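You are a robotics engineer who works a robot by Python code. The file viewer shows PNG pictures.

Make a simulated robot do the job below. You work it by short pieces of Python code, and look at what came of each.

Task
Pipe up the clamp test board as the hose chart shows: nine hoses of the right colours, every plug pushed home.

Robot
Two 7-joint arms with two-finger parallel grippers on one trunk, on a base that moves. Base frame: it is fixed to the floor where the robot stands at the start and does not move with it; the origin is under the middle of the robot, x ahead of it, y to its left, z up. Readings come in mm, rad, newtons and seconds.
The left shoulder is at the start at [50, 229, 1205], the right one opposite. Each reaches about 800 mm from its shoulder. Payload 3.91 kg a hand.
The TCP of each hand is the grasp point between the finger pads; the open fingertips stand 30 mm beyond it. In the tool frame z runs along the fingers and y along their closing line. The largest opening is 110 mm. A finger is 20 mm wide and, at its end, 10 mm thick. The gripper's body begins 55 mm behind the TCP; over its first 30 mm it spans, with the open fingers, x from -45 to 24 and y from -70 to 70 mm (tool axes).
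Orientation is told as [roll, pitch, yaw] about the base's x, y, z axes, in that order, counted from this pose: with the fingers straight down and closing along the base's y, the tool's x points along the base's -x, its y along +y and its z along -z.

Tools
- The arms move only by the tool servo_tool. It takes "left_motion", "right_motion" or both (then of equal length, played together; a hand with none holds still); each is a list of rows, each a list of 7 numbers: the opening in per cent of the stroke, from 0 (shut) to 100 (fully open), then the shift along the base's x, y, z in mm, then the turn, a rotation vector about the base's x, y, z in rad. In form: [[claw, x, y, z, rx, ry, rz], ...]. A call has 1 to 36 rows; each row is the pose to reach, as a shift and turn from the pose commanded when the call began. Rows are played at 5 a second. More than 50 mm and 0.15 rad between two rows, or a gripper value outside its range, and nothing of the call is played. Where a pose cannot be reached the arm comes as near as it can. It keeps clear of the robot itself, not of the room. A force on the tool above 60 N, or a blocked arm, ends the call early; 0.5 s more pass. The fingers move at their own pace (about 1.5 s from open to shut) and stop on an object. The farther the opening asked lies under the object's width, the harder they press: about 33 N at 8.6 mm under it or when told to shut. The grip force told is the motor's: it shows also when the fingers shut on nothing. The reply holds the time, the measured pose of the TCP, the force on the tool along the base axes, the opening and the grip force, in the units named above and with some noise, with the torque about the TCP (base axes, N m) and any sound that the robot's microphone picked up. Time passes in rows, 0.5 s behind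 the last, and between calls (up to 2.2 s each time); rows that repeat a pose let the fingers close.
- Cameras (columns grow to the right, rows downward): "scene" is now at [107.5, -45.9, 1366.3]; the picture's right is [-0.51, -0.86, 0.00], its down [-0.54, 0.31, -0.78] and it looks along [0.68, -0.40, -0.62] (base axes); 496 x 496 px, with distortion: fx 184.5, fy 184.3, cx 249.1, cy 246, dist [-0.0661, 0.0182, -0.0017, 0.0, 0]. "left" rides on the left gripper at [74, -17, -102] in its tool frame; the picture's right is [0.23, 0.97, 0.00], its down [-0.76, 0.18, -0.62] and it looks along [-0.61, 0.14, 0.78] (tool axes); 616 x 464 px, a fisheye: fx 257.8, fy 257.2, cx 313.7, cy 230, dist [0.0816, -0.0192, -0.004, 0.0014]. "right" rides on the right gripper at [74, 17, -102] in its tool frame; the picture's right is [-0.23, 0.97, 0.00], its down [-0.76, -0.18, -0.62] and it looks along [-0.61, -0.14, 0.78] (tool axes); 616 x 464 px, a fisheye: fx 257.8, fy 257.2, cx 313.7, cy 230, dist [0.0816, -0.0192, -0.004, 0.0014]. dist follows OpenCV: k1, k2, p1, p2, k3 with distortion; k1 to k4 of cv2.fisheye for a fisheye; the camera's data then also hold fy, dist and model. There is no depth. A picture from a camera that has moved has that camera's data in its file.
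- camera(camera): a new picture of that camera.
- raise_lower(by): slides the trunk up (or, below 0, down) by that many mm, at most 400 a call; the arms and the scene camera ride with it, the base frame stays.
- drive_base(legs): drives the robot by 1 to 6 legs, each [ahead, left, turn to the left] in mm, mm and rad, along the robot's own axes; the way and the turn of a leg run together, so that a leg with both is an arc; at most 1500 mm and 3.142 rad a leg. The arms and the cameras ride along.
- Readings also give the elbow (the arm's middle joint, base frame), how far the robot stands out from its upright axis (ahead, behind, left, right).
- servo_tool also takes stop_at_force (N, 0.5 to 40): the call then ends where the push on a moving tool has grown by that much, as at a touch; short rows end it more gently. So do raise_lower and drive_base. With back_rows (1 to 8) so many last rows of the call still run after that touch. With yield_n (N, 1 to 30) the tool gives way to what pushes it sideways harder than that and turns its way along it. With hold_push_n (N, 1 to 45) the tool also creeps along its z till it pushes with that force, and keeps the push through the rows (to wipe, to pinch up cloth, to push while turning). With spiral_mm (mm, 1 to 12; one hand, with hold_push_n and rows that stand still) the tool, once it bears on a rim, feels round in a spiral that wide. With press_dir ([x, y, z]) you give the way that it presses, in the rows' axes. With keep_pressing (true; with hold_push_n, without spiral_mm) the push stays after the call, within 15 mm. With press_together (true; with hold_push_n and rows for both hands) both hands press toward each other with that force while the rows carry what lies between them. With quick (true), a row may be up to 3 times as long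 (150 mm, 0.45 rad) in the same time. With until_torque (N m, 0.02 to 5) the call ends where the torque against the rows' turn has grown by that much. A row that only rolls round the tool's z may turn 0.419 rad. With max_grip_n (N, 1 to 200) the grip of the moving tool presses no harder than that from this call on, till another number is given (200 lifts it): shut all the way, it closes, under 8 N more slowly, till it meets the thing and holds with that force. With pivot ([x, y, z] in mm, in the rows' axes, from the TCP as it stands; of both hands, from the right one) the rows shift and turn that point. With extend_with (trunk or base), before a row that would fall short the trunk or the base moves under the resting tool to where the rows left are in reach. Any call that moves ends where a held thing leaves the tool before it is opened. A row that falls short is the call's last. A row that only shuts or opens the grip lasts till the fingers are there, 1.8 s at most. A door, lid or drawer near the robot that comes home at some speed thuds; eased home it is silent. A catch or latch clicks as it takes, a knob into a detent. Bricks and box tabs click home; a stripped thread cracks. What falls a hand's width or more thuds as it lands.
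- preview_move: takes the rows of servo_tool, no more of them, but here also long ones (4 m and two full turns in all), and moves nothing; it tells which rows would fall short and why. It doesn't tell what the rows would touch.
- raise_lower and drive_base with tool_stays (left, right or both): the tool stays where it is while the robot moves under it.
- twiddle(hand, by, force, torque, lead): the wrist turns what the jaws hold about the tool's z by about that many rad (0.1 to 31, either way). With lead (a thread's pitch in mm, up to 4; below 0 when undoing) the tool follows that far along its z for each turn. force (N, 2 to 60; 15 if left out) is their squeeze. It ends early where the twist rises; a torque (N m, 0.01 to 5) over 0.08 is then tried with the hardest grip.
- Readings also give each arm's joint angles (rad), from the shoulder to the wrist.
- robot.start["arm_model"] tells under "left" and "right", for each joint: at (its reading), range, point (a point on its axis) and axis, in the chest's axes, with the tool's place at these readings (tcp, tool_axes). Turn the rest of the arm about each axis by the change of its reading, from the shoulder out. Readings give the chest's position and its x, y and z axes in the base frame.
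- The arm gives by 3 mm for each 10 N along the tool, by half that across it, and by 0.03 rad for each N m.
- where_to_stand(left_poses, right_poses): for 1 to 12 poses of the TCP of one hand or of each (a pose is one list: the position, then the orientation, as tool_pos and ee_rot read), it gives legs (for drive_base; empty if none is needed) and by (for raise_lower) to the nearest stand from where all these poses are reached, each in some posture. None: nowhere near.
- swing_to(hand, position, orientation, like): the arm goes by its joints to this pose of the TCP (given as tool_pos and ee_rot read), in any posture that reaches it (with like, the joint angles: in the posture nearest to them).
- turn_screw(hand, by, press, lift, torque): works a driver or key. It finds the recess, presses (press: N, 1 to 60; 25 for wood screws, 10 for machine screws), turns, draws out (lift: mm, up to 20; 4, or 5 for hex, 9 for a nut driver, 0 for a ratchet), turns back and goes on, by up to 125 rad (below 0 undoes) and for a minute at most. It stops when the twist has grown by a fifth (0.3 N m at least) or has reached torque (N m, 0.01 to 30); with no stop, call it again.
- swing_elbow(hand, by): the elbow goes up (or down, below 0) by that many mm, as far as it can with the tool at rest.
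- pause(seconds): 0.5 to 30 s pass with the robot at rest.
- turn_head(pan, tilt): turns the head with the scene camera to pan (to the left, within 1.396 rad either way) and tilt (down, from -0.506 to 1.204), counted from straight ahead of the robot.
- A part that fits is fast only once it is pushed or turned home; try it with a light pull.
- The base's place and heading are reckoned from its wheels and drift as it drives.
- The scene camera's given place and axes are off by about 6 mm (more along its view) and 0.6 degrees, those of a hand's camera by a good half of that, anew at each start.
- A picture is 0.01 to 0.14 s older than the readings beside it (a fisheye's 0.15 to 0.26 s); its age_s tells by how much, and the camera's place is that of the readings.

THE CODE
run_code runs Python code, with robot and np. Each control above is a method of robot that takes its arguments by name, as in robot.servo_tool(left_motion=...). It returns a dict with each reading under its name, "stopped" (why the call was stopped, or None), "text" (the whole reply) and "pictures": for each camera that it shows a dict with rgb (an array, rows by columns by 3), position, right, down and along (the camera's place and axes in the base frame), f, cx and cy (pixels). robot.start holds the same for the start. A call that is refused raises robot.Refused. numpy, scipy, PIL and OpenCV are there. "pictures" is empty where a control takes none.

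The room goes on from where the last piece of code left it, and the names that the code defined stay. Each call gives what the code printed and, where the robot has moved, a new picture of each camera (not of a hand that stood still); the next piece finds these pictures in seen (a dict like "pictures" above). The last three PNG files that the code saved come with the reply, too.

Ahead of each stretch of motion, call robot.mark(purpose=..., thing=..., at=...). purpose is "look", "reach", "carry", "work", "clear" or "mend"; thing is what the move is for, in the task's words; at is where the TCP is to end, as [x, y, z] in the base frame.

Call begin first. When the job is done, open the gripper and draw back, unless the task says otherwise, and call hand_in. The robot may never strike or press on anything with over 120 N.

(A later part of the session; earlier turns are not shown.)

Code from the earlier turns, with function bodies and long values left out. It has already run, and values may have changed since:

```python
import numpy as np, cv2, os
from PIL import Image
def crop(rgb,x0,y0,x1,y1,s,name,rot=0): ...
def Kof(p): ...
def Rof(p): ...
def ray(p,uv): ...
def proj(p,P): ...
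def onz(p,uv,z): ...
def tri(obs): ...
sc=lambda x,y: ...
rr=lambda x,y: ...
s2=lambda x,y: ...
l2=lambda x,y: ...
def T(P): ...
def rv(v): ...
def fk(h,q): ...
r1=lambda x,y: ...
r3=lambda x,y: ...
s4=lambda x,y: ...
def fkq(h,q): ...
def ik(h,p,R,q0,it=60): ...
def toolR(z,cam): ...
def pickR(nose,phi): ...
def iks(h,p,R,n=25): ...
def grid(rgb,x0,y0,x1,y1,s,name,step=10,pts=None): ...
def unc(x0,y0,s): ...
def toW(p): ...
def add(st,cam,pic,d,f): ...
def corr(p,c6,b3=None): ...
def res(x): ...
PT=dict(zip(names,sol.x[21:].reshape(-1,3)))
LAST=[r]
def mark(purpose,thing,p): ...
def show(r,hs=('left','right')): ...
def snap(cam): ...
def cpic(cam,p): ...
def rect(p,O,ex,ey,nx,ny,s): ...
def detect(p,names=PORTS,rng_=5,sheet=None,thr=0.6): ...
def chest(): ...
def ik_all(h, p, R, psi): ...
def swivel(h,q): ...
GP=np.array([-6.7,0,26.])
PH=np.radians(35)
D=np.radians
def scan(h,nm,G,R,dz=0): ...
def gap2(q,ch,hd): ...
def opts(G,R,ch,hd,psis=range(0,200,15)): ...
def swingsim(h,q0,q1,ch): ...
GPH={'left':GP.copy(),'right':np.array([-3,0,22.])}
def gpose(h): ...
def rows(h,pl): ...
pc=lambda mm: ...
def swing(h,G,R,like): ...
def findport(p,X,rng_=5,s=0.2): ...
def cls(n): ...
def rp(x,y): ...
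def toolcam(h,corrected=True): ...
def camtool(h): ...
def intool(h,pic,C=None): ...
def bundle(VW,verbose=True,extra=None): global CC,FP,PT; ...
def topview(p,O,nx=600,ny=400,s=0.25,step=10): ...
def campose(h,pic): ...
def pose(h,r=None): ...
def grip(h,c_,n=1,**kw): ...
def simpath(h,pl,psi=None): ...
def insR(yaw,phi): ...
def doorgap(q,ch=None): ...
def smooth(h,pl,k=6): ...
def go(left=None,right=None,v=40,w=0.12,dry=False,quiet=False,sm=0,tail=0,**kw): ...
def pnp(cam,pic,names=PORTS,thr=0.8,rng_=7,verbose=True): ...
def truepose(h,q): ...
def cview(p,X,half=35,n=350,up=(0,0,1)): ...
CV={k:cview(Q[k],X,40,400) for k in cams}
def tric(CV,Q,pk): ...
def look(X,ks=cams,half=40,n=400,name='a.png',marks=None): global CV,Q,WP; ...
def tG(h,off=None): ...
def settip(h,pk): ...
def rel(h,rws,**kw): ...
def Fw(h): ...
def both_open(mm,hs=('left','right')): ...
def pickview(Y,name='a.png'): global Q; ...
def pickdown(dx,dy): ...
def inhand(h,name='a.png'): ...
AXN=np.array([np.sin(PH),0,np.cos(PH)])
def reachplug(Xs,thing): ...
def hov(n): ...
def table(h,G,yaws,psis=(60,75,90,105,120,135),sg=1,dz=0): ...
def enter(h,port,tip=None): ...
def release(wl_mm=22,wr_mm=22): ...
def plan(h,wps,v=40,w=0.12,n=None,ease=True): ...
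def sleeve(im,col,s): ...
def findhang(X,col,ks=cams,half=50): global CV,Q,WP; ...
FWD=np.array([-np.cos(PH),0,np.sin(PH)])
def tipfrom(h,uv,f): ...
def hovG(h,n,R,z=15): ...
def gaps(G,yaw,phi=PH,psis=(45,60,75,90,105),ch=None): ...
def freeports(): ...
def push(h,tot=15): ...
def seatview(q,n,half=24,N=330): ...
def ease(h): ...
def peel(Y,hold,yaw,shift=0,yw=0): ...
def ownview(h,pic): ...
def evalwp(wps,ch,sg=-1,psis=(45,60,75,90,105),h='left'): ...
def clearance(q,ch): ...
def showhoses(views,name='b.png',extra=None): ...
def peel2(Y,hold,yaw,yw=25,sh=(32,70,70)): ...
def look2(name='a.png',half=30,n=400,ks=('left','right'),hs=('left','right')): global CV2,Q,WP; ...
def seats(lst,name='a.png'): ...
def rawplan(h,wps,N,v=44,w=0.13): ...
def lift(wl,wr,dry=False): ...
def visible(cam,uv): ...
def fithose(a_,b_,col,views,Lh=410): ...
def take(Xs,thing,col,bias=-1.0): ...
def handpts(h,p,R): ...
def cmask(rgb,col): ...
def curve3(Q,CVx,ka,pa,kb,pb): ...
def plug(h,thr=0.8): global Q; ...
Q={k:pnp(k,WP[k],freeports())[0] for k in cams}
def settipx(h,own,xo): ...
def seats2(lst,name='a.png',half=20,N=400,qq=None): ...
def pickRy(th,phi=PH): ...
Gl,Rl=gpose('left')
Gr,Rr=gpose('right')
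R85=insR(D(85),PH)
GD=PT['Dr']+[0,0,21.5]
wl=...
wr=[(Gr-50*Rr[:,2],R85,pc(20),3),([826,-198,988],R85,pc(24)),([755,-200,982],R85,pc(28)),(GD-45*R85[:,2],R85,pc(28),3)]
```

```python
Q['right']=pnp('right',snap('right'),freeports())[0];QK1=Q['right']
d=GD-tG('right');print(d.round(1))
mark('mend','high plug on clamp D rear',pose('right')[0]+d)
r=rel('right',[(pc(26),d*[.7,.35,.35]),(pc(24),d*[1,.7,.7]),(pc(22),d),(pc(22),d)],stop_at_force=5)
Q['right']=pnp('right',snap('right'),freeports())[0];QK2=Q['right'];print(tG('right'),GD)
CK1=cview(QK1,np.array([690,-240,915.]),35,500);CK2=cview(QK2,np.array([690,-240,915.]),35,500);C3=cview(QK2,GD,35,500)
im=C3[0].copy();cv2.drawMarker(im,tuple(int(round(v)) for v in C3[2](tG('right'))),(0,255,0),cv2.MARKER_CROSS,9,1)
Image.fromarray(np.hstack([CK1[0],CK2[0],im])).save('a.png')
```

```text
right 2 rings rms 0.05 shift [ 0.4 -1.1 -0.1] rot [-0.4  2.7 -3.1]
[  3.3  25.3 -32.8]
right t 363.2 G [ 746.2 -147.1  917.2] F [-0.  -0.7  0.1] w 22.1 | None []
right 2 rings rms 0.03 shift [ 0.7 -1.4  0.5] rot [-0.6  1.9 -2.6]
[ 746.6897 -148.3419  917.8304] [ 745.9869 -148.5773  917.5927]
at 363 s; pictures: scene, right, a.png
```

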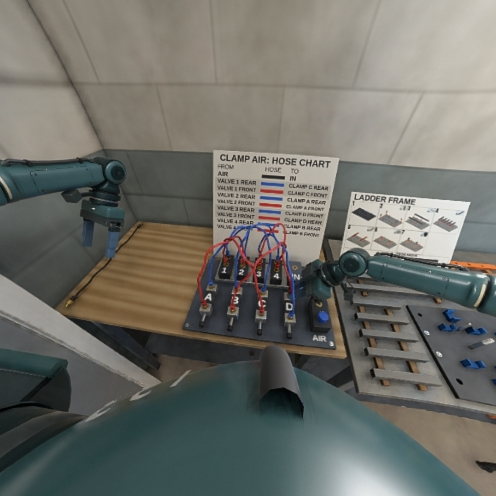

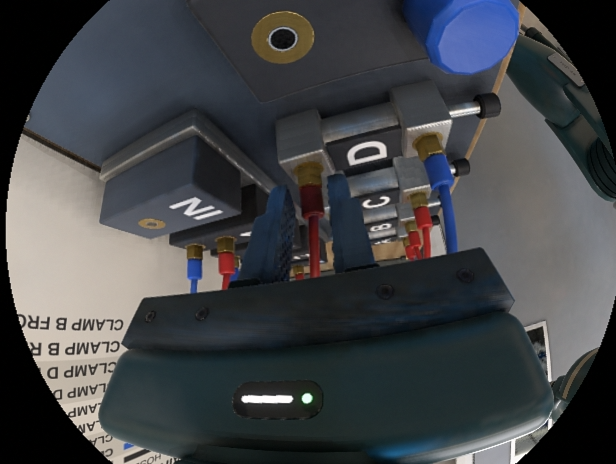

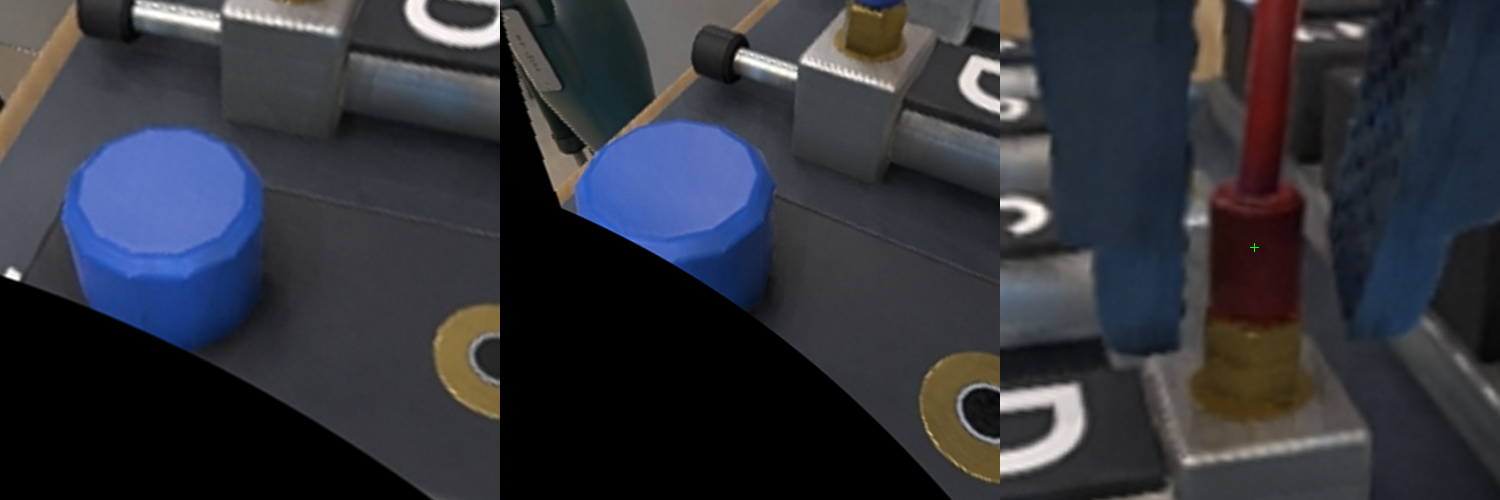

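```python
r=grip('right',0)
sn=push('right',10.5)
r=rel('right',[(0,[0,0,max(0,Fw('right')[2]-5)/2.6])])
r=grip('right',pc(26))
seats2([('right','Dr'),('right','Df'),('right','v4f'),('right','v4r')])
qs=pnp('scene',snap('scene'),freeports())[0];CS=cview(qs,np.array([690,-240,915.]),35,500);Image.fromarray(CS[0]).save('b.png')
print(tri([(QK1,CK1[1](162,190)),(QK2,CK2[1](174,177))]))
```

```text
t 363.8 stopped: None chest [ 293.7  -68.1 1248.5]
  right [ 744.8 -162.1  933.8] z [ 0.052  0.57  -0.82 ] x [-0.07  -0.817 -0.572] F [-0.2  0.1  0.1] M [ 0.    0.06 -0.03] w 12.4 32.8 elb [ 566. -502. 1184.] q [1.302, 0.787, -1.726, 1.744, 1.705, -0.75, -0.691]
  >> right joints allow a turn about the tool's z of: [4.363, -2.269]
right t 365.2 G [ 745.8 -146.5  916.4] F [-4.4 -3.4 16.9] w 12.4 | None []
right t 365.6 G [ 746.5 -147.3  917.4] F [-4.3 -1.8  9.1] w 12.4 | None []
t 367.1 stopped: None chest [ 291.4  -68.5 1248.8]
  right [ 744.8 -162.7  933.3] z [ 0.044  0.577 -0.816] x [-0.068 -0.813 -0.578] F [-0.7 -0.4 -1. ] M [0.03 0.03 0.01] w 26.3 0.1 elb [ 564. -504. 1180.] q [1.29, 0.789, -1.714, 1.735, 1.723, -0.756, -0.716]
  >> right joints allow a turn about the tool's z of: [4.363, -2.269]
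Dr right [346. 220.  43.] ring-sleeve 126.4 px/mm 9.3 dist 160
Df right [346. 219.  42.] ring-sleeve 126.5 px/mm 9.4 dist 161
v4f right [334. 205.  21.] ring-sleeve 129.0 px/mm 10.0 dist 227
v4r right [332. 203.  20.] ring-sleeve 128.6 px/mm 10.1 dist 248
scene 1 rings rms 0.01 shift [-0.1 -0.3 -0. ] rot [-0.2  0.7 -0. ]
(array([ 676.9323, -238.586 ,  921.5068]), [array([-0. , -0.2]), array([0.1, 0.4])])
at 367 s; pictures: scene, right, a.png, b.png
```

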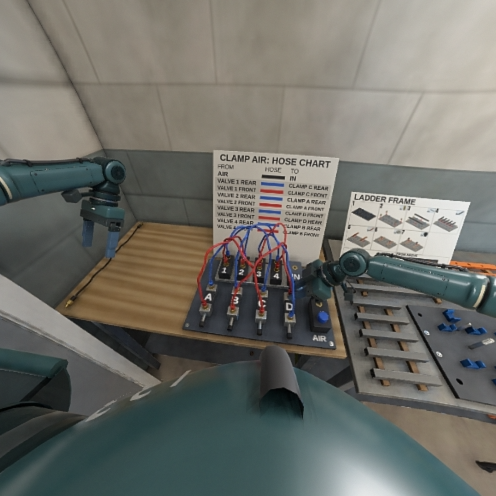

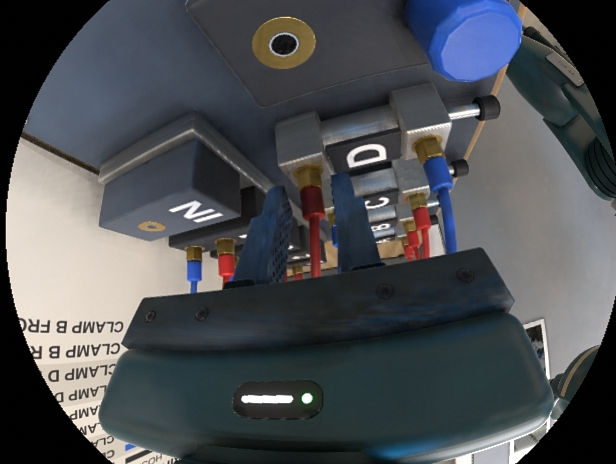

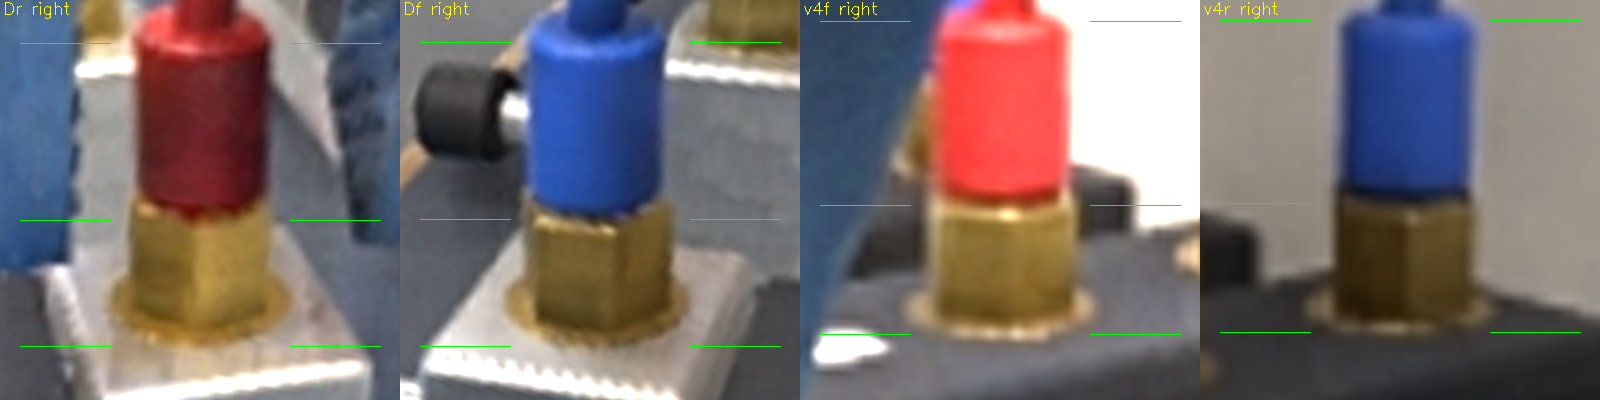

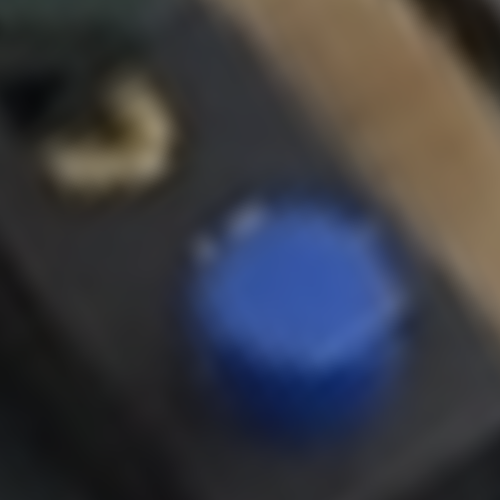

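```python
Gr,Rr=gpose('right')
wr=[(Gr-62*Rr[:,2],R85,pc(26),4),([752,-212,1050],insR(D(82),PH),pc(34)),([770,-170,1170],insR(D(72),PH),pc(46)),([785,-45,1225],insR(D(60),PH),pc(50))]
pls=go(right=wr,v=38,dry=True,sm=1,tail=0)
for cz in (1195,1225,1250):
  for yaw in (-20,-10,0):
    R=insR(D(yaw),PH);print(cz,'AIR yaw',yaw,end='');evalwp([(PT['AIR']+[0,0,21],R)],[293,-68,cz],psis=(45,60,75,90,105))
for cz in (1195,):
    print('hold');evalwp(peel2(577,[738,70,1490],-26,yw=40,sh=(90,150,130)),[293,-68,cz])
    print('IN');evalwp([(PT['IN']+[0,0,21],insR(D(90),PH))],[293,-68,cz],h='right')
```

```text
14 rows every row is in reach
1195 AIR yaw -20   [ 728. -239.  923.]  311( 1.2 -0.9)  311( 1.1 -1.1)  310( 0.9 -1.2)  309( 0.8 -1.4)  309( 0.6 -1.5)
1195 AIR yaw -10   [ 728. -239.  923.]        -         311( 1.1 -1.2)  311( 1.0 -1.3)  311( 0.8 -1.5)  311( 0.6 -1.6)
1195 AIR yaw 0   [ 728. -239.  923.]        -         311( 1.2 -1.2)  311( 1.0 -1.4)  311( 0.8 -1.5)  311( 0.6 -1.7)
1225 AIR yaw -20   [ 728. -239.  923.]  311( 1.1 -0.9)  311( 1.0 -1.0)  310( 0.9 -1.2)  309( 0.7 -1.3)  309( 0.6 -1.4)
1225 AIR yaw -10   [ 728. -239.  923.]        -         311( 1.1 -1.1)  311( 0.9 -1.3)  311( 0.8 -1.4)  311( 0.6 -1.5)
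1225 AIR yaw 0   [ 728. -239.  923.]        -               -         311( 1.0 -1.4)  311( 0.8 -1.5)  311( 0.6 -1.6)
1250 AIR yaw -20   [ 728. -239.  923.]        -         311( 1.0 -1.0)  311( 0.8 -1.1)  309( 0.7 -1.3)  309( 0.5 -1.4)
1250 AIR yaw -10   [ 728. -239.  923.]        -         311( 1.0 -1.1)  311( 0.9 -1.2)  311( 0.7 -1.4)  311( 0.5 -1.5)
1250 AIR yaw 0   [ 728. -239.  923.]        -               -         311( 0.9 -1.3)  311( 0.8 -1.5)  311( 0.6 -1.6)
hold
   [675 487 962]  105( 2.0 -1.9)   93( 1.8 -2.0)        -               -               -       
   [ 762  427 1080]  128( 2.3 -1.7)  105( 2.1 -1.8)   86( 1.9 -1.9)        -               -       
   [ 862  447 1155]  138( 2.4 -1.3)  124( 2.1 -1.4)  108( 1.9 -1.5)   99( 1.6 -1.6)  104( 1.4 -1.8)
   [ 975.  522. 1185.]        -               -               -               -               -       
   [ 970.  517. 1240.]        -               -               -               -               -       
   [ 830  245 1445]        -         211( 2.4 -1.5)  192( 2.2 -1.6)  180( 2.0 -1.7)  177( 1.7 -1.8)
   [ 738   70 1490]  268( 2.6 -1.5)  246( 2.4 -1.6)  230( 2.2 -1.7)  226( 2.0 -1.8)  235( 1.8 -2.0)
IN
   [ 856. -167.  933.]        -         ok ( 2.6 -0.9)  ok ( 2.3 -1.0)  ok ( 2.0 -1.1)  ok ( 1.8 -1.2)
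at 367 s; pictures: scene
```

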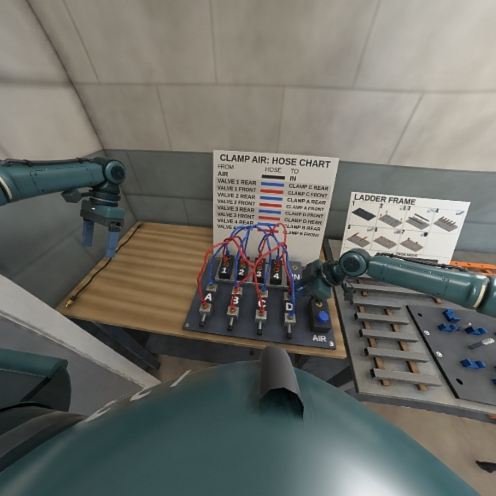

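```python
Rb=pickRy(-18);lb=np.array([np.sin(D(18)),np.cos(D(18)),0])
wl=[([672,480,985],insR(D(-18),D(-46)),pc(90))]
evalwp(wl,chest());evalwp([(np.array(wl[0][0])-[0,0,52],wl[0][1]),([640,520,905],Rb),([628,545,882],Rb)],chest()-[0,0,52])
pls=go(left=wl,right=wr,v=38,dry=True,sm=1,tail=0)
```

```text
[672 480 985]  118( 1.9 -1.8)  103( 1.7 -1.9)        -               -               -       
   [672 480 933]  118( 1.9 -1.8)  103( 1.7 -1.9)        -               -               -       
   [640 520 905]  113( 1.7 -1.9)  102( 1.5 -2.0)        -               -               -       
   [628 545 882]  107( 1.7 -1.8)   98( 1.4 -1.9)   93( 1.2 -2.0)        -               -       
14 rows every row is in reach
  gaps {60: 101, 75: 999, 90: 999}
at 367 s; pictures: scene
```

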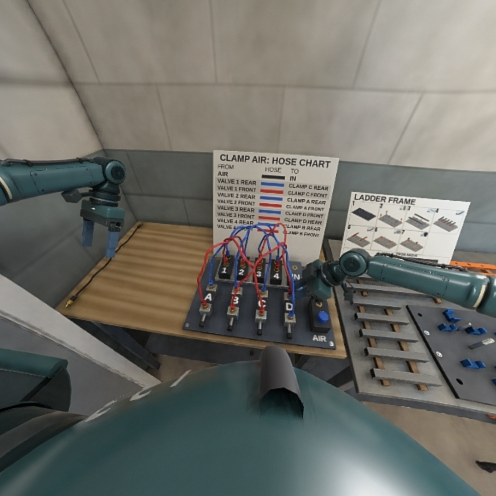

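```python
mark('reach','near plug of the black hose',np.array([672,480,933])-wl[0][1]@GP)
r=go(left=wl,right=wr,v=38,sm=1,tail=0)
dz=1197-chest()[2]
r=robot.raise_lower(by=float(dz));LAST[0]=r;show(r);print(gpose('left')[0],gpose('right')[0],doorgap(np.array(r['left_joint angles'])))
q=cpic('left',snap('left'));QB2=q
Image.fromarray(topview(q,[650,560,858.5],640,640,0.25)).save('a.png')
```

```text
t 370.6 stopped: None chest [ 293.3  -66.9 1248.5]
  left [ 685.4  477.7 1005.9] z [-0.687  0.219 -0.693] x [-0.659  0.215  0.721] F [0.9 0.4 0.7] M [-0.01  0.02 -0.02] w 90.9 0.0 elb [ 544.  398. 1254.] q [1.656, 0.929, -2.204, 0.967, 1.679, -1.902, -0.361]
  right [ 775.7  -57.8 1236.4] z [ 0.29   0.49  -0.822] x [-0.408 -0.713 -0.57 ] F [-0.3  0.2 -0.6] M [-0.01  0.04  0.03] w 50.1 0.0 elb [ 609. -426. 1344.] q [1.908, 0.494, -1.538, 1.716, 1.761, -1.122, 0.223]
  >> left joints allow a turn about the tool's z of: [2.618, -3.316]
  >> right joints allow a turn about the tool's z of: [3.316, -3.142]
   left G [671.9 481.9 983.1] aim [672 480 985] psi 59
   right G [ 783.3  -44.8 1220. ] aim [ 785  -45 1225] psi 84
   doorgap 103
t 371.8 stopped: None chest [ 293.8  -68.3 1196.5]
  left [685.7 476.2 955.6] z [-0.685  0.218 -0.695] x [-0.661  0.215  0.719] F [0.3 0.1 0.1] M [-0.01 -0.01  0.  ] w 90.9 0.1 elb [ 543.  397. 1205.] q [1.674, 0.923, -2.239, 0.967, 1.7, -1.894, -0.365]
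  right [ 775.4  -58.5 1184.7] z [ 0.29   0.49  -0.822] x [-0.408 -0.714 -0.569] F [ 0.   0.3 -0.2] M [0.02 0.02 0.02] w 50.1 0.0 elb [ 608. -426. 1295.] q [1.923, 0.494, -1.557, 1.716, 1.775, -1.11, 0.22]
[672.3196 480.4221 932.7469] [ 782.9482  -45.5287 1168.2795] 105.32845716137926
at 372 s; pictures: scene, right, left, a.png
```

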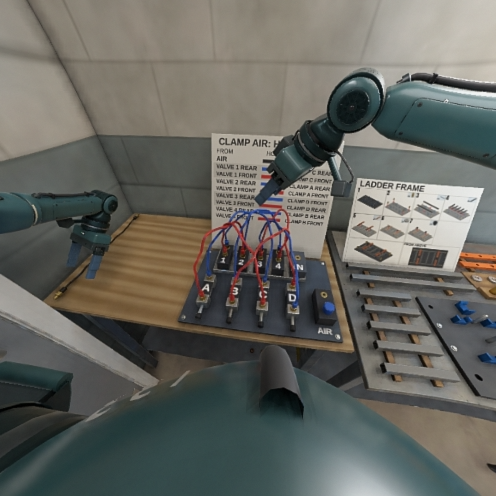

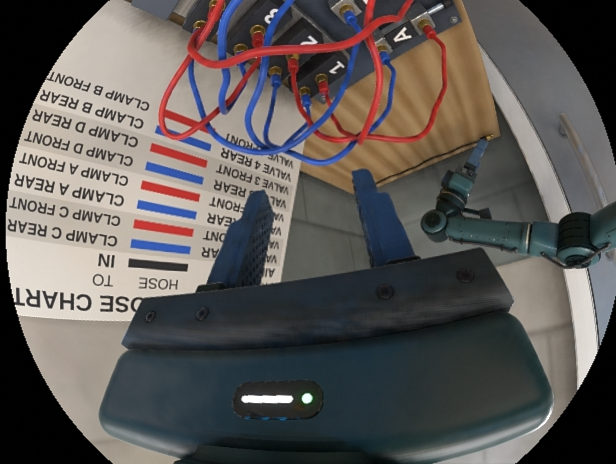

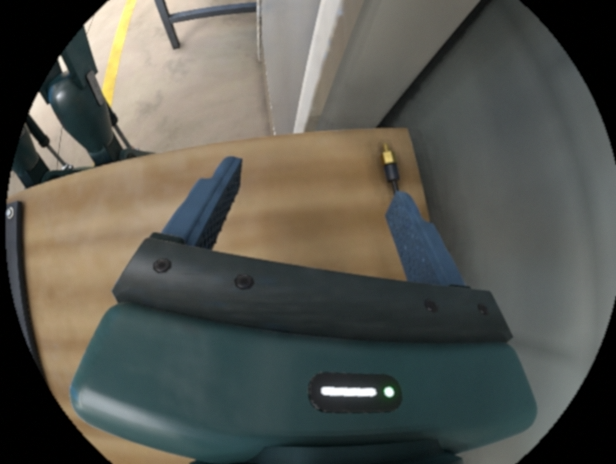

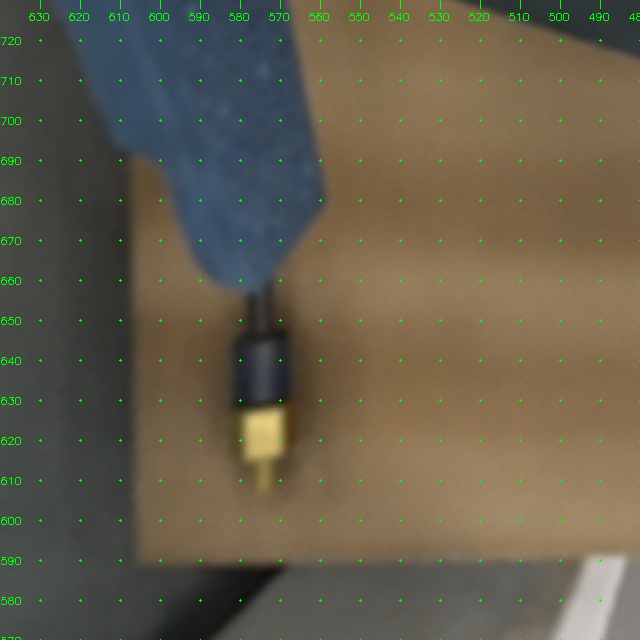

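```python
Gb=np.array([637.5,575.5,858])-29*lb
wl=[([645,522,905],pickRy(-18,D(38)),pc(90)),(Gb+[0,-2,23],Rb,pc(90),4)]
pls=go(left=wl,v=20,dry=True,sm=1,tail=2)
mark('reach','near plug of the black hose',Gb-Rb@GP)
r=go(left=wl,v=20,sm=1,tail=2)
def pickview2(name='a.png',c=(640,560),s=0.2):
    global Q
    q=cpic('left',snap('left'));Q={'left':q}
    G,R=gpose('left');im=topview(q,[c[0],c[1],858.5],700,560,s);w=LAST[0]['left_gripper_width']/2
    P=lambda X:(int(round((c[1]-X[1])/s+349.5)),int(round((c[0]-X[0])/s+279.5)))
    cv2.drawMarker(im,P(G),(255,255,0),cv2.MARKER_CROSS,15,1);a=R@AXN
    for sg in (1,-1): cv2.line(im,P(G+sg*w*R[:,1]+8*a),P(G+sg*w*R[:,1]-29*a),(255,255,0),1)
    Image.fromarray(im).save(name)
pickview2()
```

```text
9 rows every row is in reach
  gaps {60: 94, 75: 90, 90: 999}
t 374.0 stopped: None chest [ 293.9  -68.2 1196.5]
  left [645.3 540.5 899.8] z [-0.782  0.257 -0.568] x [-0.54   0.177  0.823] F [ 0.6 -0.3 -0.1] M [-0.01  0.01  0.  ] w 90.9 0.2 elb [ 552.  384. 1152.] q [1.415, 0.855, -2.267, 0.639, 1.656, -1.831, -0.592]
  >> left joints allow a turn about the tool's z of: [2.269, -3.491]
   left G [628.6 546.  879.6] aim [628.5 545.9 881. ] psi 46
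   doorgap 108
at 374 s; pictures: scene, left, a.png
```

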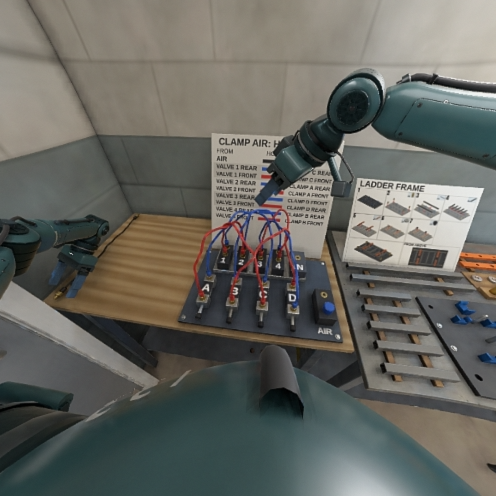

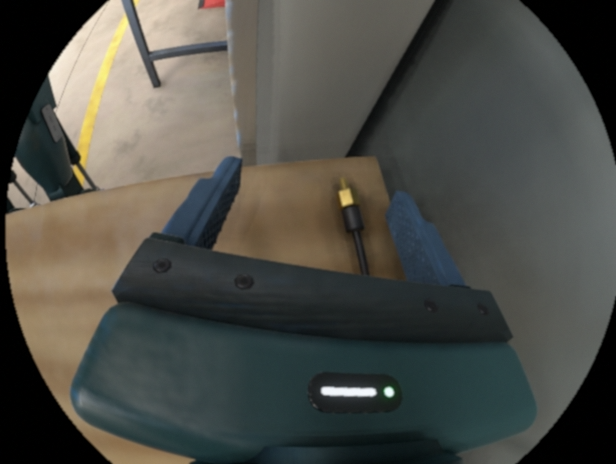

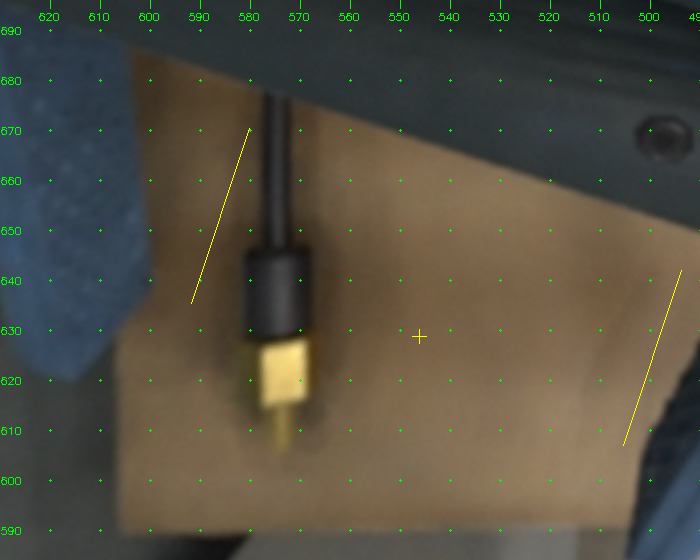

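```python
r=pickdown(0,1.0)
print(gpose('left')[0])
r=rel('left',[(pc(w_),[0,0,0.8]) for w_ in (82,72,62,52,42,33,26,22,22)],stop_at_force=8)
pickview2(c=(635,550),s=0.15)
```

```text
left t 376.2 G [628.4 547.3 857.5] F [-0.6 -0.4 -0.2] w 90.9 | stopped in row 7 (left hand): the force on the tool changed by as much as was asked; the commanded pose now lies on the row's line, as far along as the tool got []
[628.4484 547.2878 857.542 ]
left t 383.6 G [629.9 548.5 856. ] F [ 0.5 -0.4 -0.2] w 22.3 | None []
at 384 s; pictures: scene, left, a.png
```

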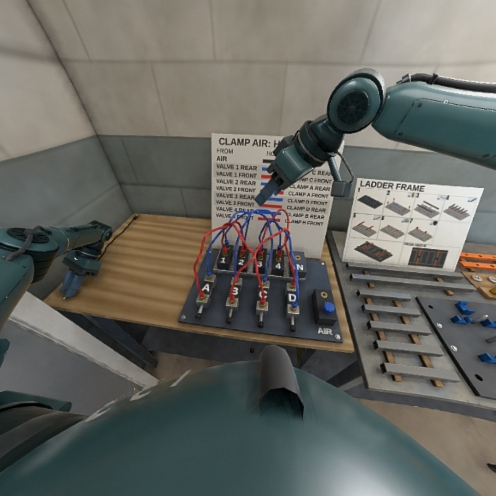

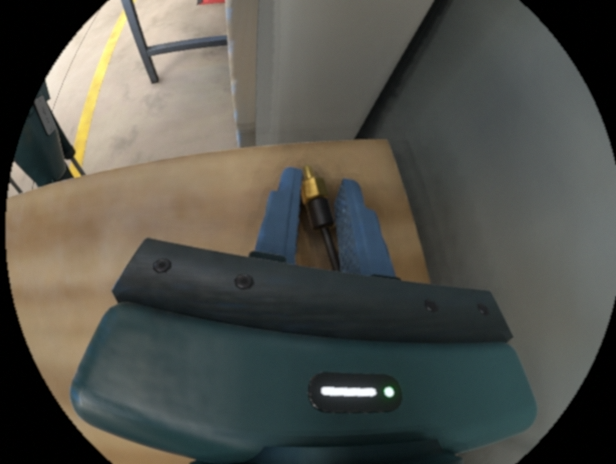

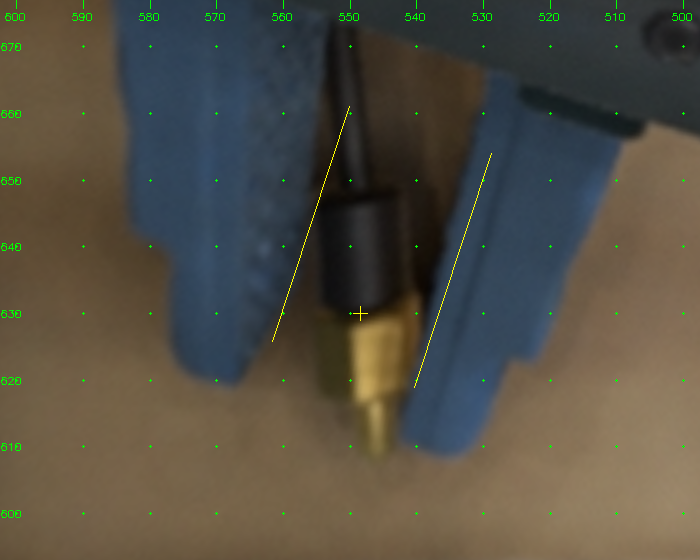

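```python
r=rel('left',[(pc(22),[4,0,0.8]),(pc(22),[8.5,-0.3,0.8]),(pc(22),[8.5,-0.3,0.3])],stop_at_force=6)
r=grip('left',0)
pickview2('b.png',c=(635,550),s=0.15);t_=inhand('left')
```

```text
left t 384.4 G [636.8 546.4 856.9] F [ 1.4 -0.6 -0.4] w 22.3 | None []
t 384.9 stopped: None chest [ 293.8  -68.6 1196.5]
  left [653.5 540.9 877.5] z [-0.78   0.259 -0.57 ] x [-0.543  0.174  0.822] F [0.  1.  3.1] M [0.02 0.06 0.  ] w 12.2 32.9 elb [ 569.  364. 1117.] q [1.288, 0.752, -2.224, 0.421, 1.674, -1.806, -0.675]
  >> left joints allow a turn about the tool's z of: [2.269, -3.665]
at 385 s; pictures: scene, left, b.png, a.png
```

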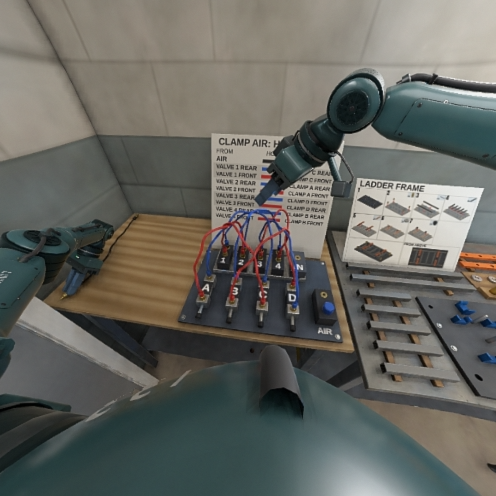

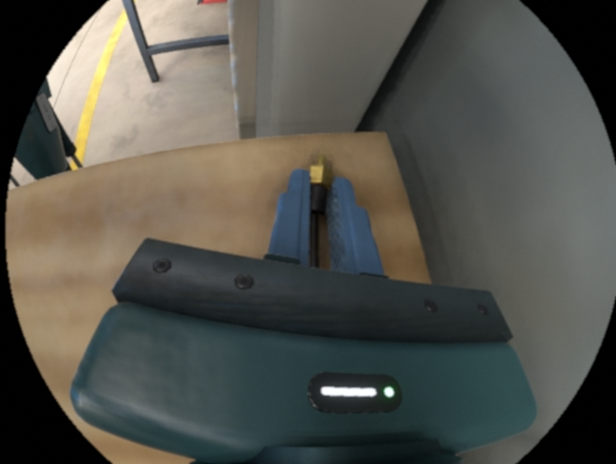

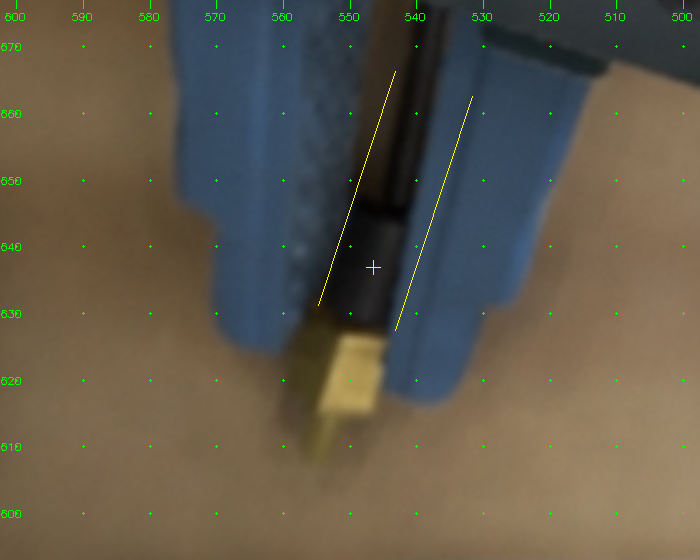

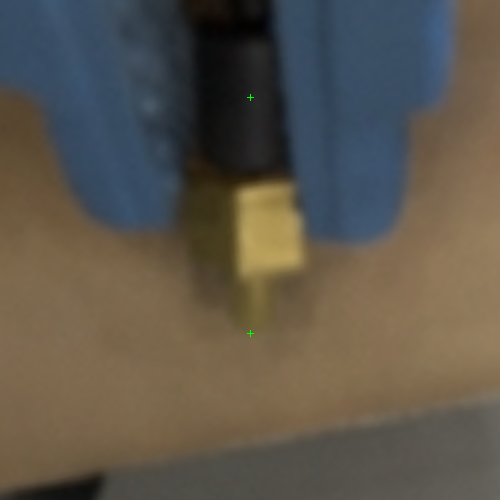

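```python
for G_,yw in (([955,500,1185],35),([945,495,1185],35),([940,490,1185],28),([950,490,1185],22),([935,500,1185],35)):
    print(yw,end='');evalwp([(G_,insR(D(yw),PH))],chest())
wl=[([668,505,955],insR(D(-16),D(-42)),0),([750,452,1075],insR(D(-8),D(-17)),0),([850,462,1152],insR(D(12),D(12)),0),([945,495,1185],insR(D(28),PH),0),([938,486,1238],insR(D(28),PH),0,4),([830,255,1440],insR(D(-10),PH),0),([738,70,1490],insR(D(-26),PH),0)]
evalwp(wl,chest())
wr=[([785,-45,1173],insR(D(60),PH),pc(50))]
lift(wl,wr,dry=True)
```

```text
35   [ 955  500 1185]  164( 2.2 -1.0)  154( 1.9 -1.1)  146( 1.6 -1.2)  143( 1.4 -1.3)  144( 1.1 -1.4)
35   [ 945  495 1185]  155( 2.1 -1.0)  142( 1.9 -1.1)  133( 1.6 -1.2)  128( 1.4 -1.3)  129( 1.1 -1.4)
28   [ 940  490 1185]  143( 2.2 -1.0)  129( 1.9 -1.1)  118( 1.7 -1.2)  111( 1.4 -1.3)  115( 1.2 -1.4)
22   [ 950  490 1185]  144( 2.3 -1.0)  132( 2.0 -1.1)  123( 1.8 -1.1)  120( 1.5 -1.2)  120( 1.3 -1.3)
35   [ 935  500 1185]  146( 2.1 -1.0)  132( 1.9 -1.1)  122( 1.6 -1.2)  115( 1.4 -1.3)  118( 1.1 -1.4)
   [668 505 955]        -          83( 1.7 -1.9)        -               -               -       
   [ 750  452 1075]  115( 2.3 -1.6)   92( 2.0 -1.7)   71( 1.8 -1.9)   68( 1.6 -2.0)        -       
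   [ 850  462 1152]  121( 2.4 -1.3)  107( 2.2 -1.4)   92( 1.9 -1.5)   81( 1.7 -1.6)   85( 1.4 -1.7)
   [ 945  495 1185]  146( 2.2 -1.0)  133( 2.0 -1.1)  124( 1.7 -1.2)  120( 1.5 -1.3)  120( 1.2 -1.4)
   [ 938  486 1238]  156( 2.3 -1.1)  145( 2.0 -1.2)  137( 1.7 -1.3)  133( 1.5 -1.3)  134( 1.3 -1.4)
   [ 830  255 1440]        -         206( 2.4 -1.5)  187( 2.2 -1.6)  173( 1.9 -1.7)  169( 1.7 -1.8)
   [ 738   70 1490]  269( 2.6 -1.5)  245( 2.4 -1.6)  229( 2.2 -1.7)  225( 2.0 -1.8)  233( 1.8 -2.0)
max step 47.0 0.128
every row is in reach {60: 80, 75: 66, 90: 68}
at 385 s; pictures: scene
```

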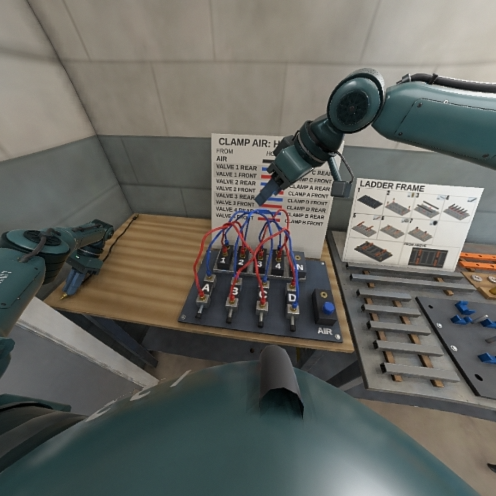

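```python
cands=[
[([690,475,935],insR(D(-14),D(-42)),0),([790,415,1050],insR(D(-8),D(-17)),0),([885,435,1140],insR(D(12),D(12)),0)],
[([700,470,925],insR(D(-14),D(-40)),0),([810,420,1035],insR(D(-6),D(-15)),0),([900,445,1135],insR(D(14),D(14)),0)],
[([690,455,925],insR(D(-12),D(-42)),0),([790,395,1040],insR(D(-6),D(-17)),0),([890,425,1140],insR(D(14),D(12)),0)]]
for c_ in cands:
    w_=c_+[([952,497,1185],insR(D(30),PH),0),([945,488,1238],insR(D(30),PH),0,4),([835,255,1440],insR(D(-10),PH),0),([738,70,1490],insR(D(-26),PH),0)]
    evalwp(w_[:4],chest());lift(w_,wr,dry=True)
```

```text
[690 475 935]  122( 2.0 -1.8)  108( 1.7 -1.9)  100( 1.5 -2.0)        -               -       
   [ 790  415 1050]  146( 2.3 -1.6)  128( 2.0 -1.7)  116( 1.8 -1.8)  113( 1.6 -2.0)        -       
   [ 885  435 1140]  149( 2.4 -1.3)  135( 2.1 -1.4)  126( 1.9 -1.5)  120( 1.7 -1.6)  121( 1.4 -1.7)
   [ 952  497 1185]  154( 2.2 -1.0)  143( 1.9 -1.1)  135( 1.7 -1.2)  131( 1.4 -1.3)  132( 1.2 -1.3)
max step 47.8 0.13
every row is in reach {60: 106, 75: 99, 90: 106}
   [700 470 925]  126( 2.0 -1.7)  112( 1.7 -1.8)  105( 1.5 -2.0)        -               -       
   [ 810  420 1035]  153( 2.3 -1.6)  138( 2.0 -1.7)  129( 1.8 -1.8)  125( 1.6 -1.9)        -       
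   [ 900  445 1135]  153( 2.4 -1.3)  141( 2.1 -1.4)  133( 1.9 -1.5)  129( 1.6 -1.6)  130( 1.4 -1.7)
   [ 952  497 1185]  154( 2.2 -1.0)  143( 1.9 -1.1)  135( 1.7 -1.2)  131( 1.4 -1.3)  132( 1.2 -1.3)
max step 47.4 0.129
every row is in reach {60: 111, 75: 104, 90: 110}
   [690 455 925]  126( 2.0 -1.8)  111( 1.8 -1.9)  102( 1.5 -2.0)        -               -       
   [ 790  395 1040]  148( 2.3 -1.6)  128( 2.1 -1.7)  115( 1.8 -1.8)  113( 1.6 -1.9)        -       
   [ 890  425 1140]  155( 2.4 -1.3)  141( 2.1 -1.4)  131( 1.9 -1.5)  126( 1.6 -1.6)  127( 1.4 -1.7)
   [ 952  497 1185]  154( 2.2 -1.0)  143( 1.9 -1.1)  135( 1.7 -1.2)  131( 1.4 -1.3)  132( 1.2 -1.3)
max step 47.8 0.131
every row is in reach {60: 108, 75: 100, 90: 105}
at 385 s; pictures: scene
```

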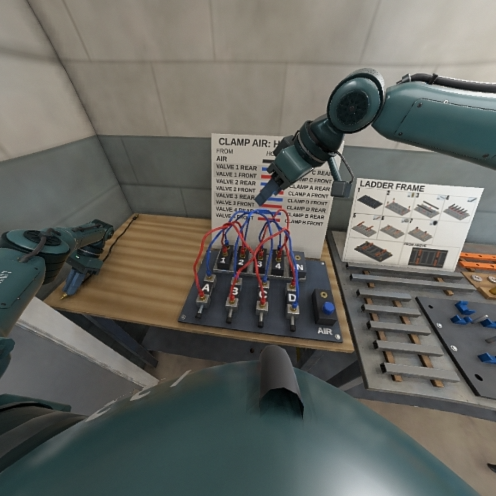

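```python
wl=cands[0]+[([952,497,1185],insR(D(30),PH),0),([945,488,1238],insR(D(30),PH),0,4),([835,255,1440],insR(D(-10),PH),0),([738,70,1490],insR(D(-26),PH),0)]
mark('carry','black hose for AIR to IN',np.array(wl[-1][0])-wl[-1][1]@GP)
r=lift(wl,wr)
if r is not None:
    LAST[0]=robot.pause(seconds=4)
    Xs=findhang([833,25,1171],'black')
```

```text
max step 47.8 0.13
every row is in reach {60: 106, 75: 99, 90: 106}
t 392.5 stopped: None chest [ 293.9  -68.3 1196.7]
  left [ 717.5   80.3 1507.6] z [ 0.516 -0.254 -0.818] x [-0.734  0.361 -0.576] F [ 0.3 -0.  -0.8] M [ 0.06  0.02 -0.01] w 12.1 32.9 elb [ 492.  285. 1438.] q [2.59, 0.478, -1.546, 1.094, 2.042, -1.792, 0.353]
  right [ 778.1  -55.5 1189.3] z [ 0.288  0.497 -0.819] x [-0.411 -0.708 -0.574] F [-0.1  0.1 -0.3] M [ 0.01 -0.01  0.03] w 50.1 0.1 elb [ 610. -425. 1295.] q [1.922, 0.49, -1.546, 1.7, 1.782, -1.115, 0.211]
  >> left joints allow a turn about the tool's z of: [3.316, -2.793]
  >> right joints allow a turn about the tool's z of: [3.316, -3.142]
['scene', 'right'] [ 831.3   27.5 1171. ] [array([-0.,  0.]), array([-0. ,  0.1])]
at 398 s; pictures: scene, right, left, a.png
```

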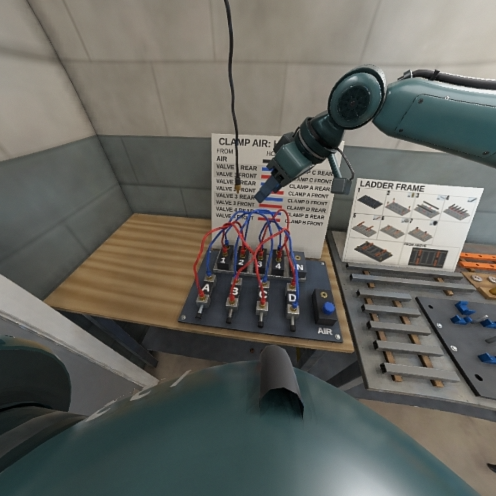

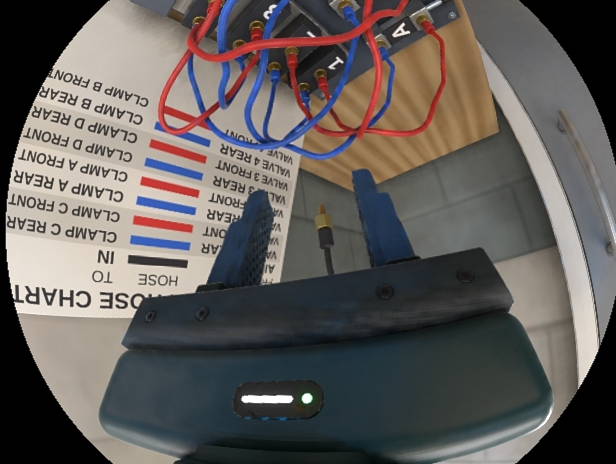

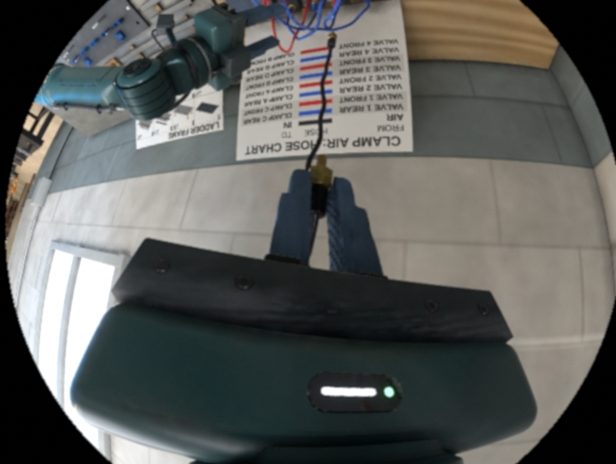

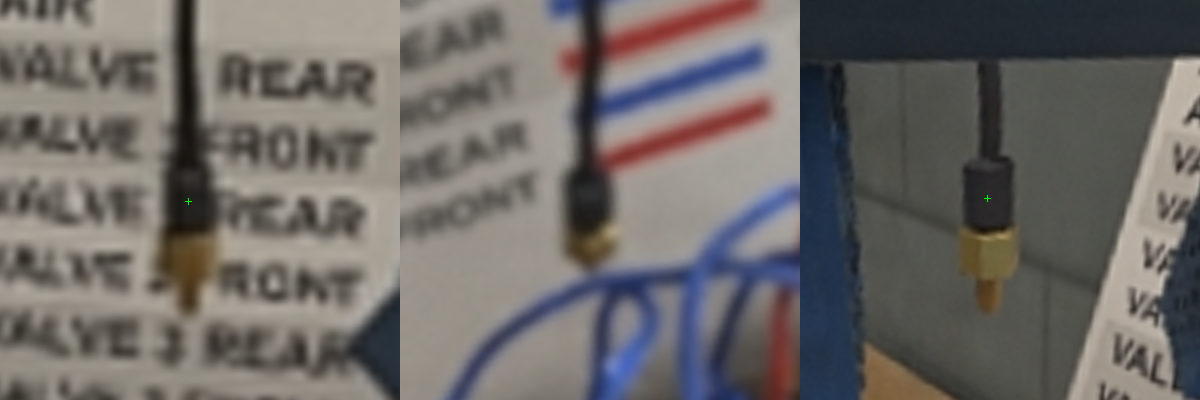

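```python
Xs,e=tric(CV,Q,dict(scene=(188,200),left=(188,200),right=(188,195)));print(Xs.round(1),e)
ok=take(Xs,'black hose','black',bias=0.5);print(ok)
```

```text
[ 832.6   28.1 1171.5] [array([-0.1, -0.3]), array([ 0. , -0.6]), array([-0.8,  0. ])]
left no rings
right no rings
sleeve in own view [188.9636 194.0449]
t 400.4 stopped: None chest [ 293.   -67.1 1199.6]
  right [ 825.2   13.2 1187.5] z [ 0.286  0.496 -0.82 ] x [-0.409 -0.71  -0.573] F [ 0.3 -0.2 -0.2] M [ 0.01 -0.01  0.  ] w 12.0 33.2 elb [ 633. -349. 1296.] q [1.885, 0.223, -1.555, 1.361, 1.782, -1.108, 0.126]
  >> right joints allow a turn about the tool's z of: [2.967, -3.142]
left no rings
right no rings
True
at 400 s; pictures: scene, right, b.png, a.png
```

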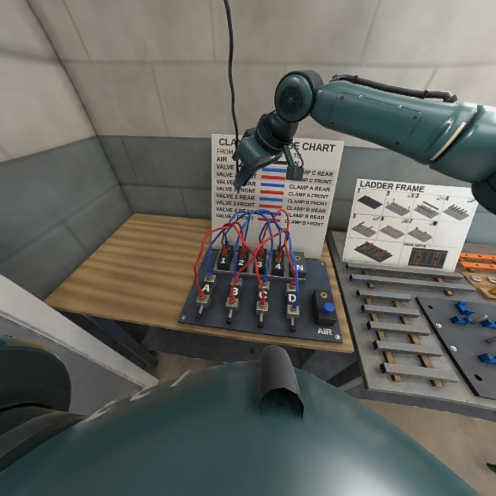

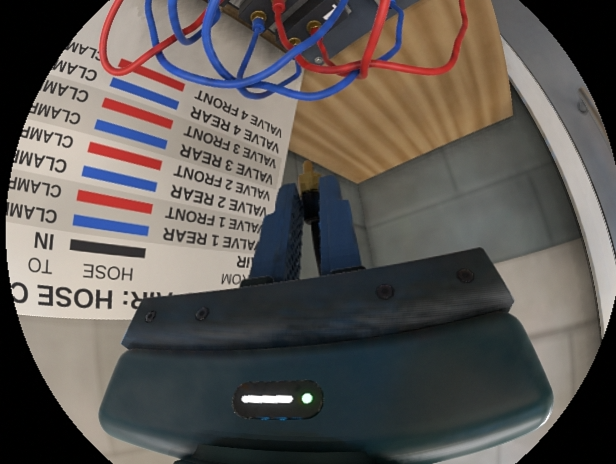

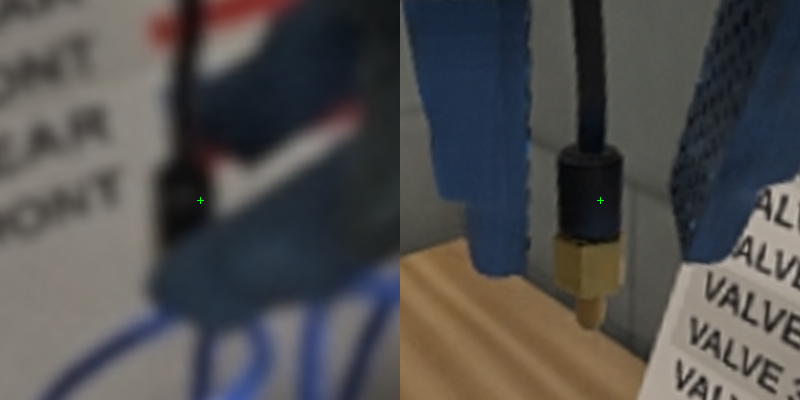

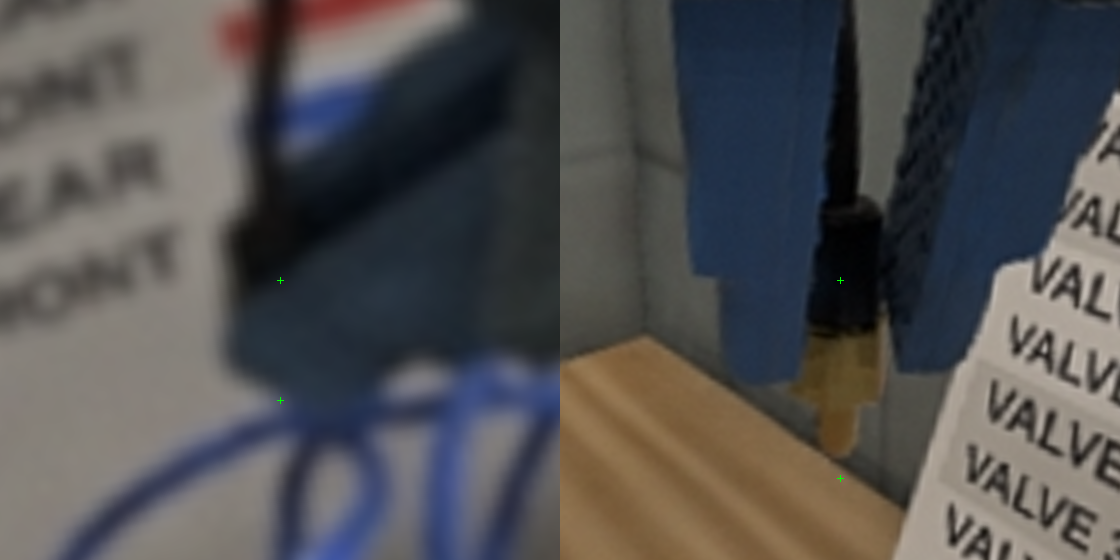

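```python
NT={'left':GP+29.8*AXN-2.2*FWD,'right':tipfrom('right',CV['right'][1](278,454),2.0)}
job=dict(left='AIR',right='IN')
RL=insR(D(-8),PH);RR_=insR(D(90),PH)
hl=hovG('left','AIR',RL);hr=hovG('right','IN',RR_)
wl=[([762,-20,1345],insR(D(-24),PH),0),([735,-140,1205],insR(D(-16),PH),0),([712,-232,1085],RL,0),([720,-240,1000],RL,0),(hl,RL,0,4)]
wr=[([866,-115,1165],insR(D(75),PH),0),([866,-218,1095],insR(D(88),PH),0),([858,-205,1000],RR_,0),(hr,RR_,0,6)]
pls=go(left=wl,right=wr,v=34,dry=True,sm=1,tail=2)
for (pl,Rl,_),(pr,Rr,_) in zip(pls['left'],pls['right']):
    a=pl+Rl@GPH['left'];b=pr+Rr@GPH['right'];print(a.round(),b.round(),round(np.linalg.norm(a-b)))
t_=inhand('left')
```

```text
right tip in tool [12.8 -0.  48.1] along 30.4
24 rows every row is in reach
  gaps {60: 218, 75: 208, 90: 211}
[ 745.   55. 1461.] [ 842.   -1. 1171.] 311
[ 752.   38. 1433.] [ 850.  -27. 1170.] 287
[ 757.   21. 1404.] [ 857.  -52. 1169.] 266
[ 761.    3. 1377.] [ 862.  -77. 1168.] 246
[ 762.  -16. 1350.] [ 865. -101. 1166.] 227
[ 761.  -36. 1324.] [ 866. -125. 1164.] 211
[ 757.  -57. 1299.] [ 866. -152. 1155.] 204
[ 752.  -79. 1274.] [ 866. -180. 1140.] 203
[ 746. -102. 1249.] [ 866. -203. 1122.] 203
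[ 739. -124. 1225.] [ 866. -217. 1103.] 199
[ 734. -145. 1199.] [ 866. -217. 1082.] 191
[ 728. -169. 1174.] [ 863. -214. 1052.] 188
[ 721. -193. 1149.] [ 860. -210. 1022.] 189
[ 715. -215. 1123.] [ 858. -206. 1001.] 188
[ 712. -229. 1095.] [ 858. -202.  992.] 181
[ 713. -235. 1063.] [ 857. -197.  983.] 169
[ 717. -239. 1026.] [ 857. -193.  976.] 156
[ 720. -240.  999.] [ 856. -189.  970.] 148
[ 723. -240.  980.] [ 856. -184.  965.] 145
[ 725. -240.  963.] [ 856. -179.  961.] 144
[ 728. -240.  952.] [ 856. -174.  959.] 144
[ 730. -239.  947.] [ 856. -169.  958.] 145
[ 730. -239.  947.] [ 856. -169.  958.] 145
[ 730. -239.  947.] [ 856. -169.  958.] 145
at 400 s; pictures: scene, a.png
```

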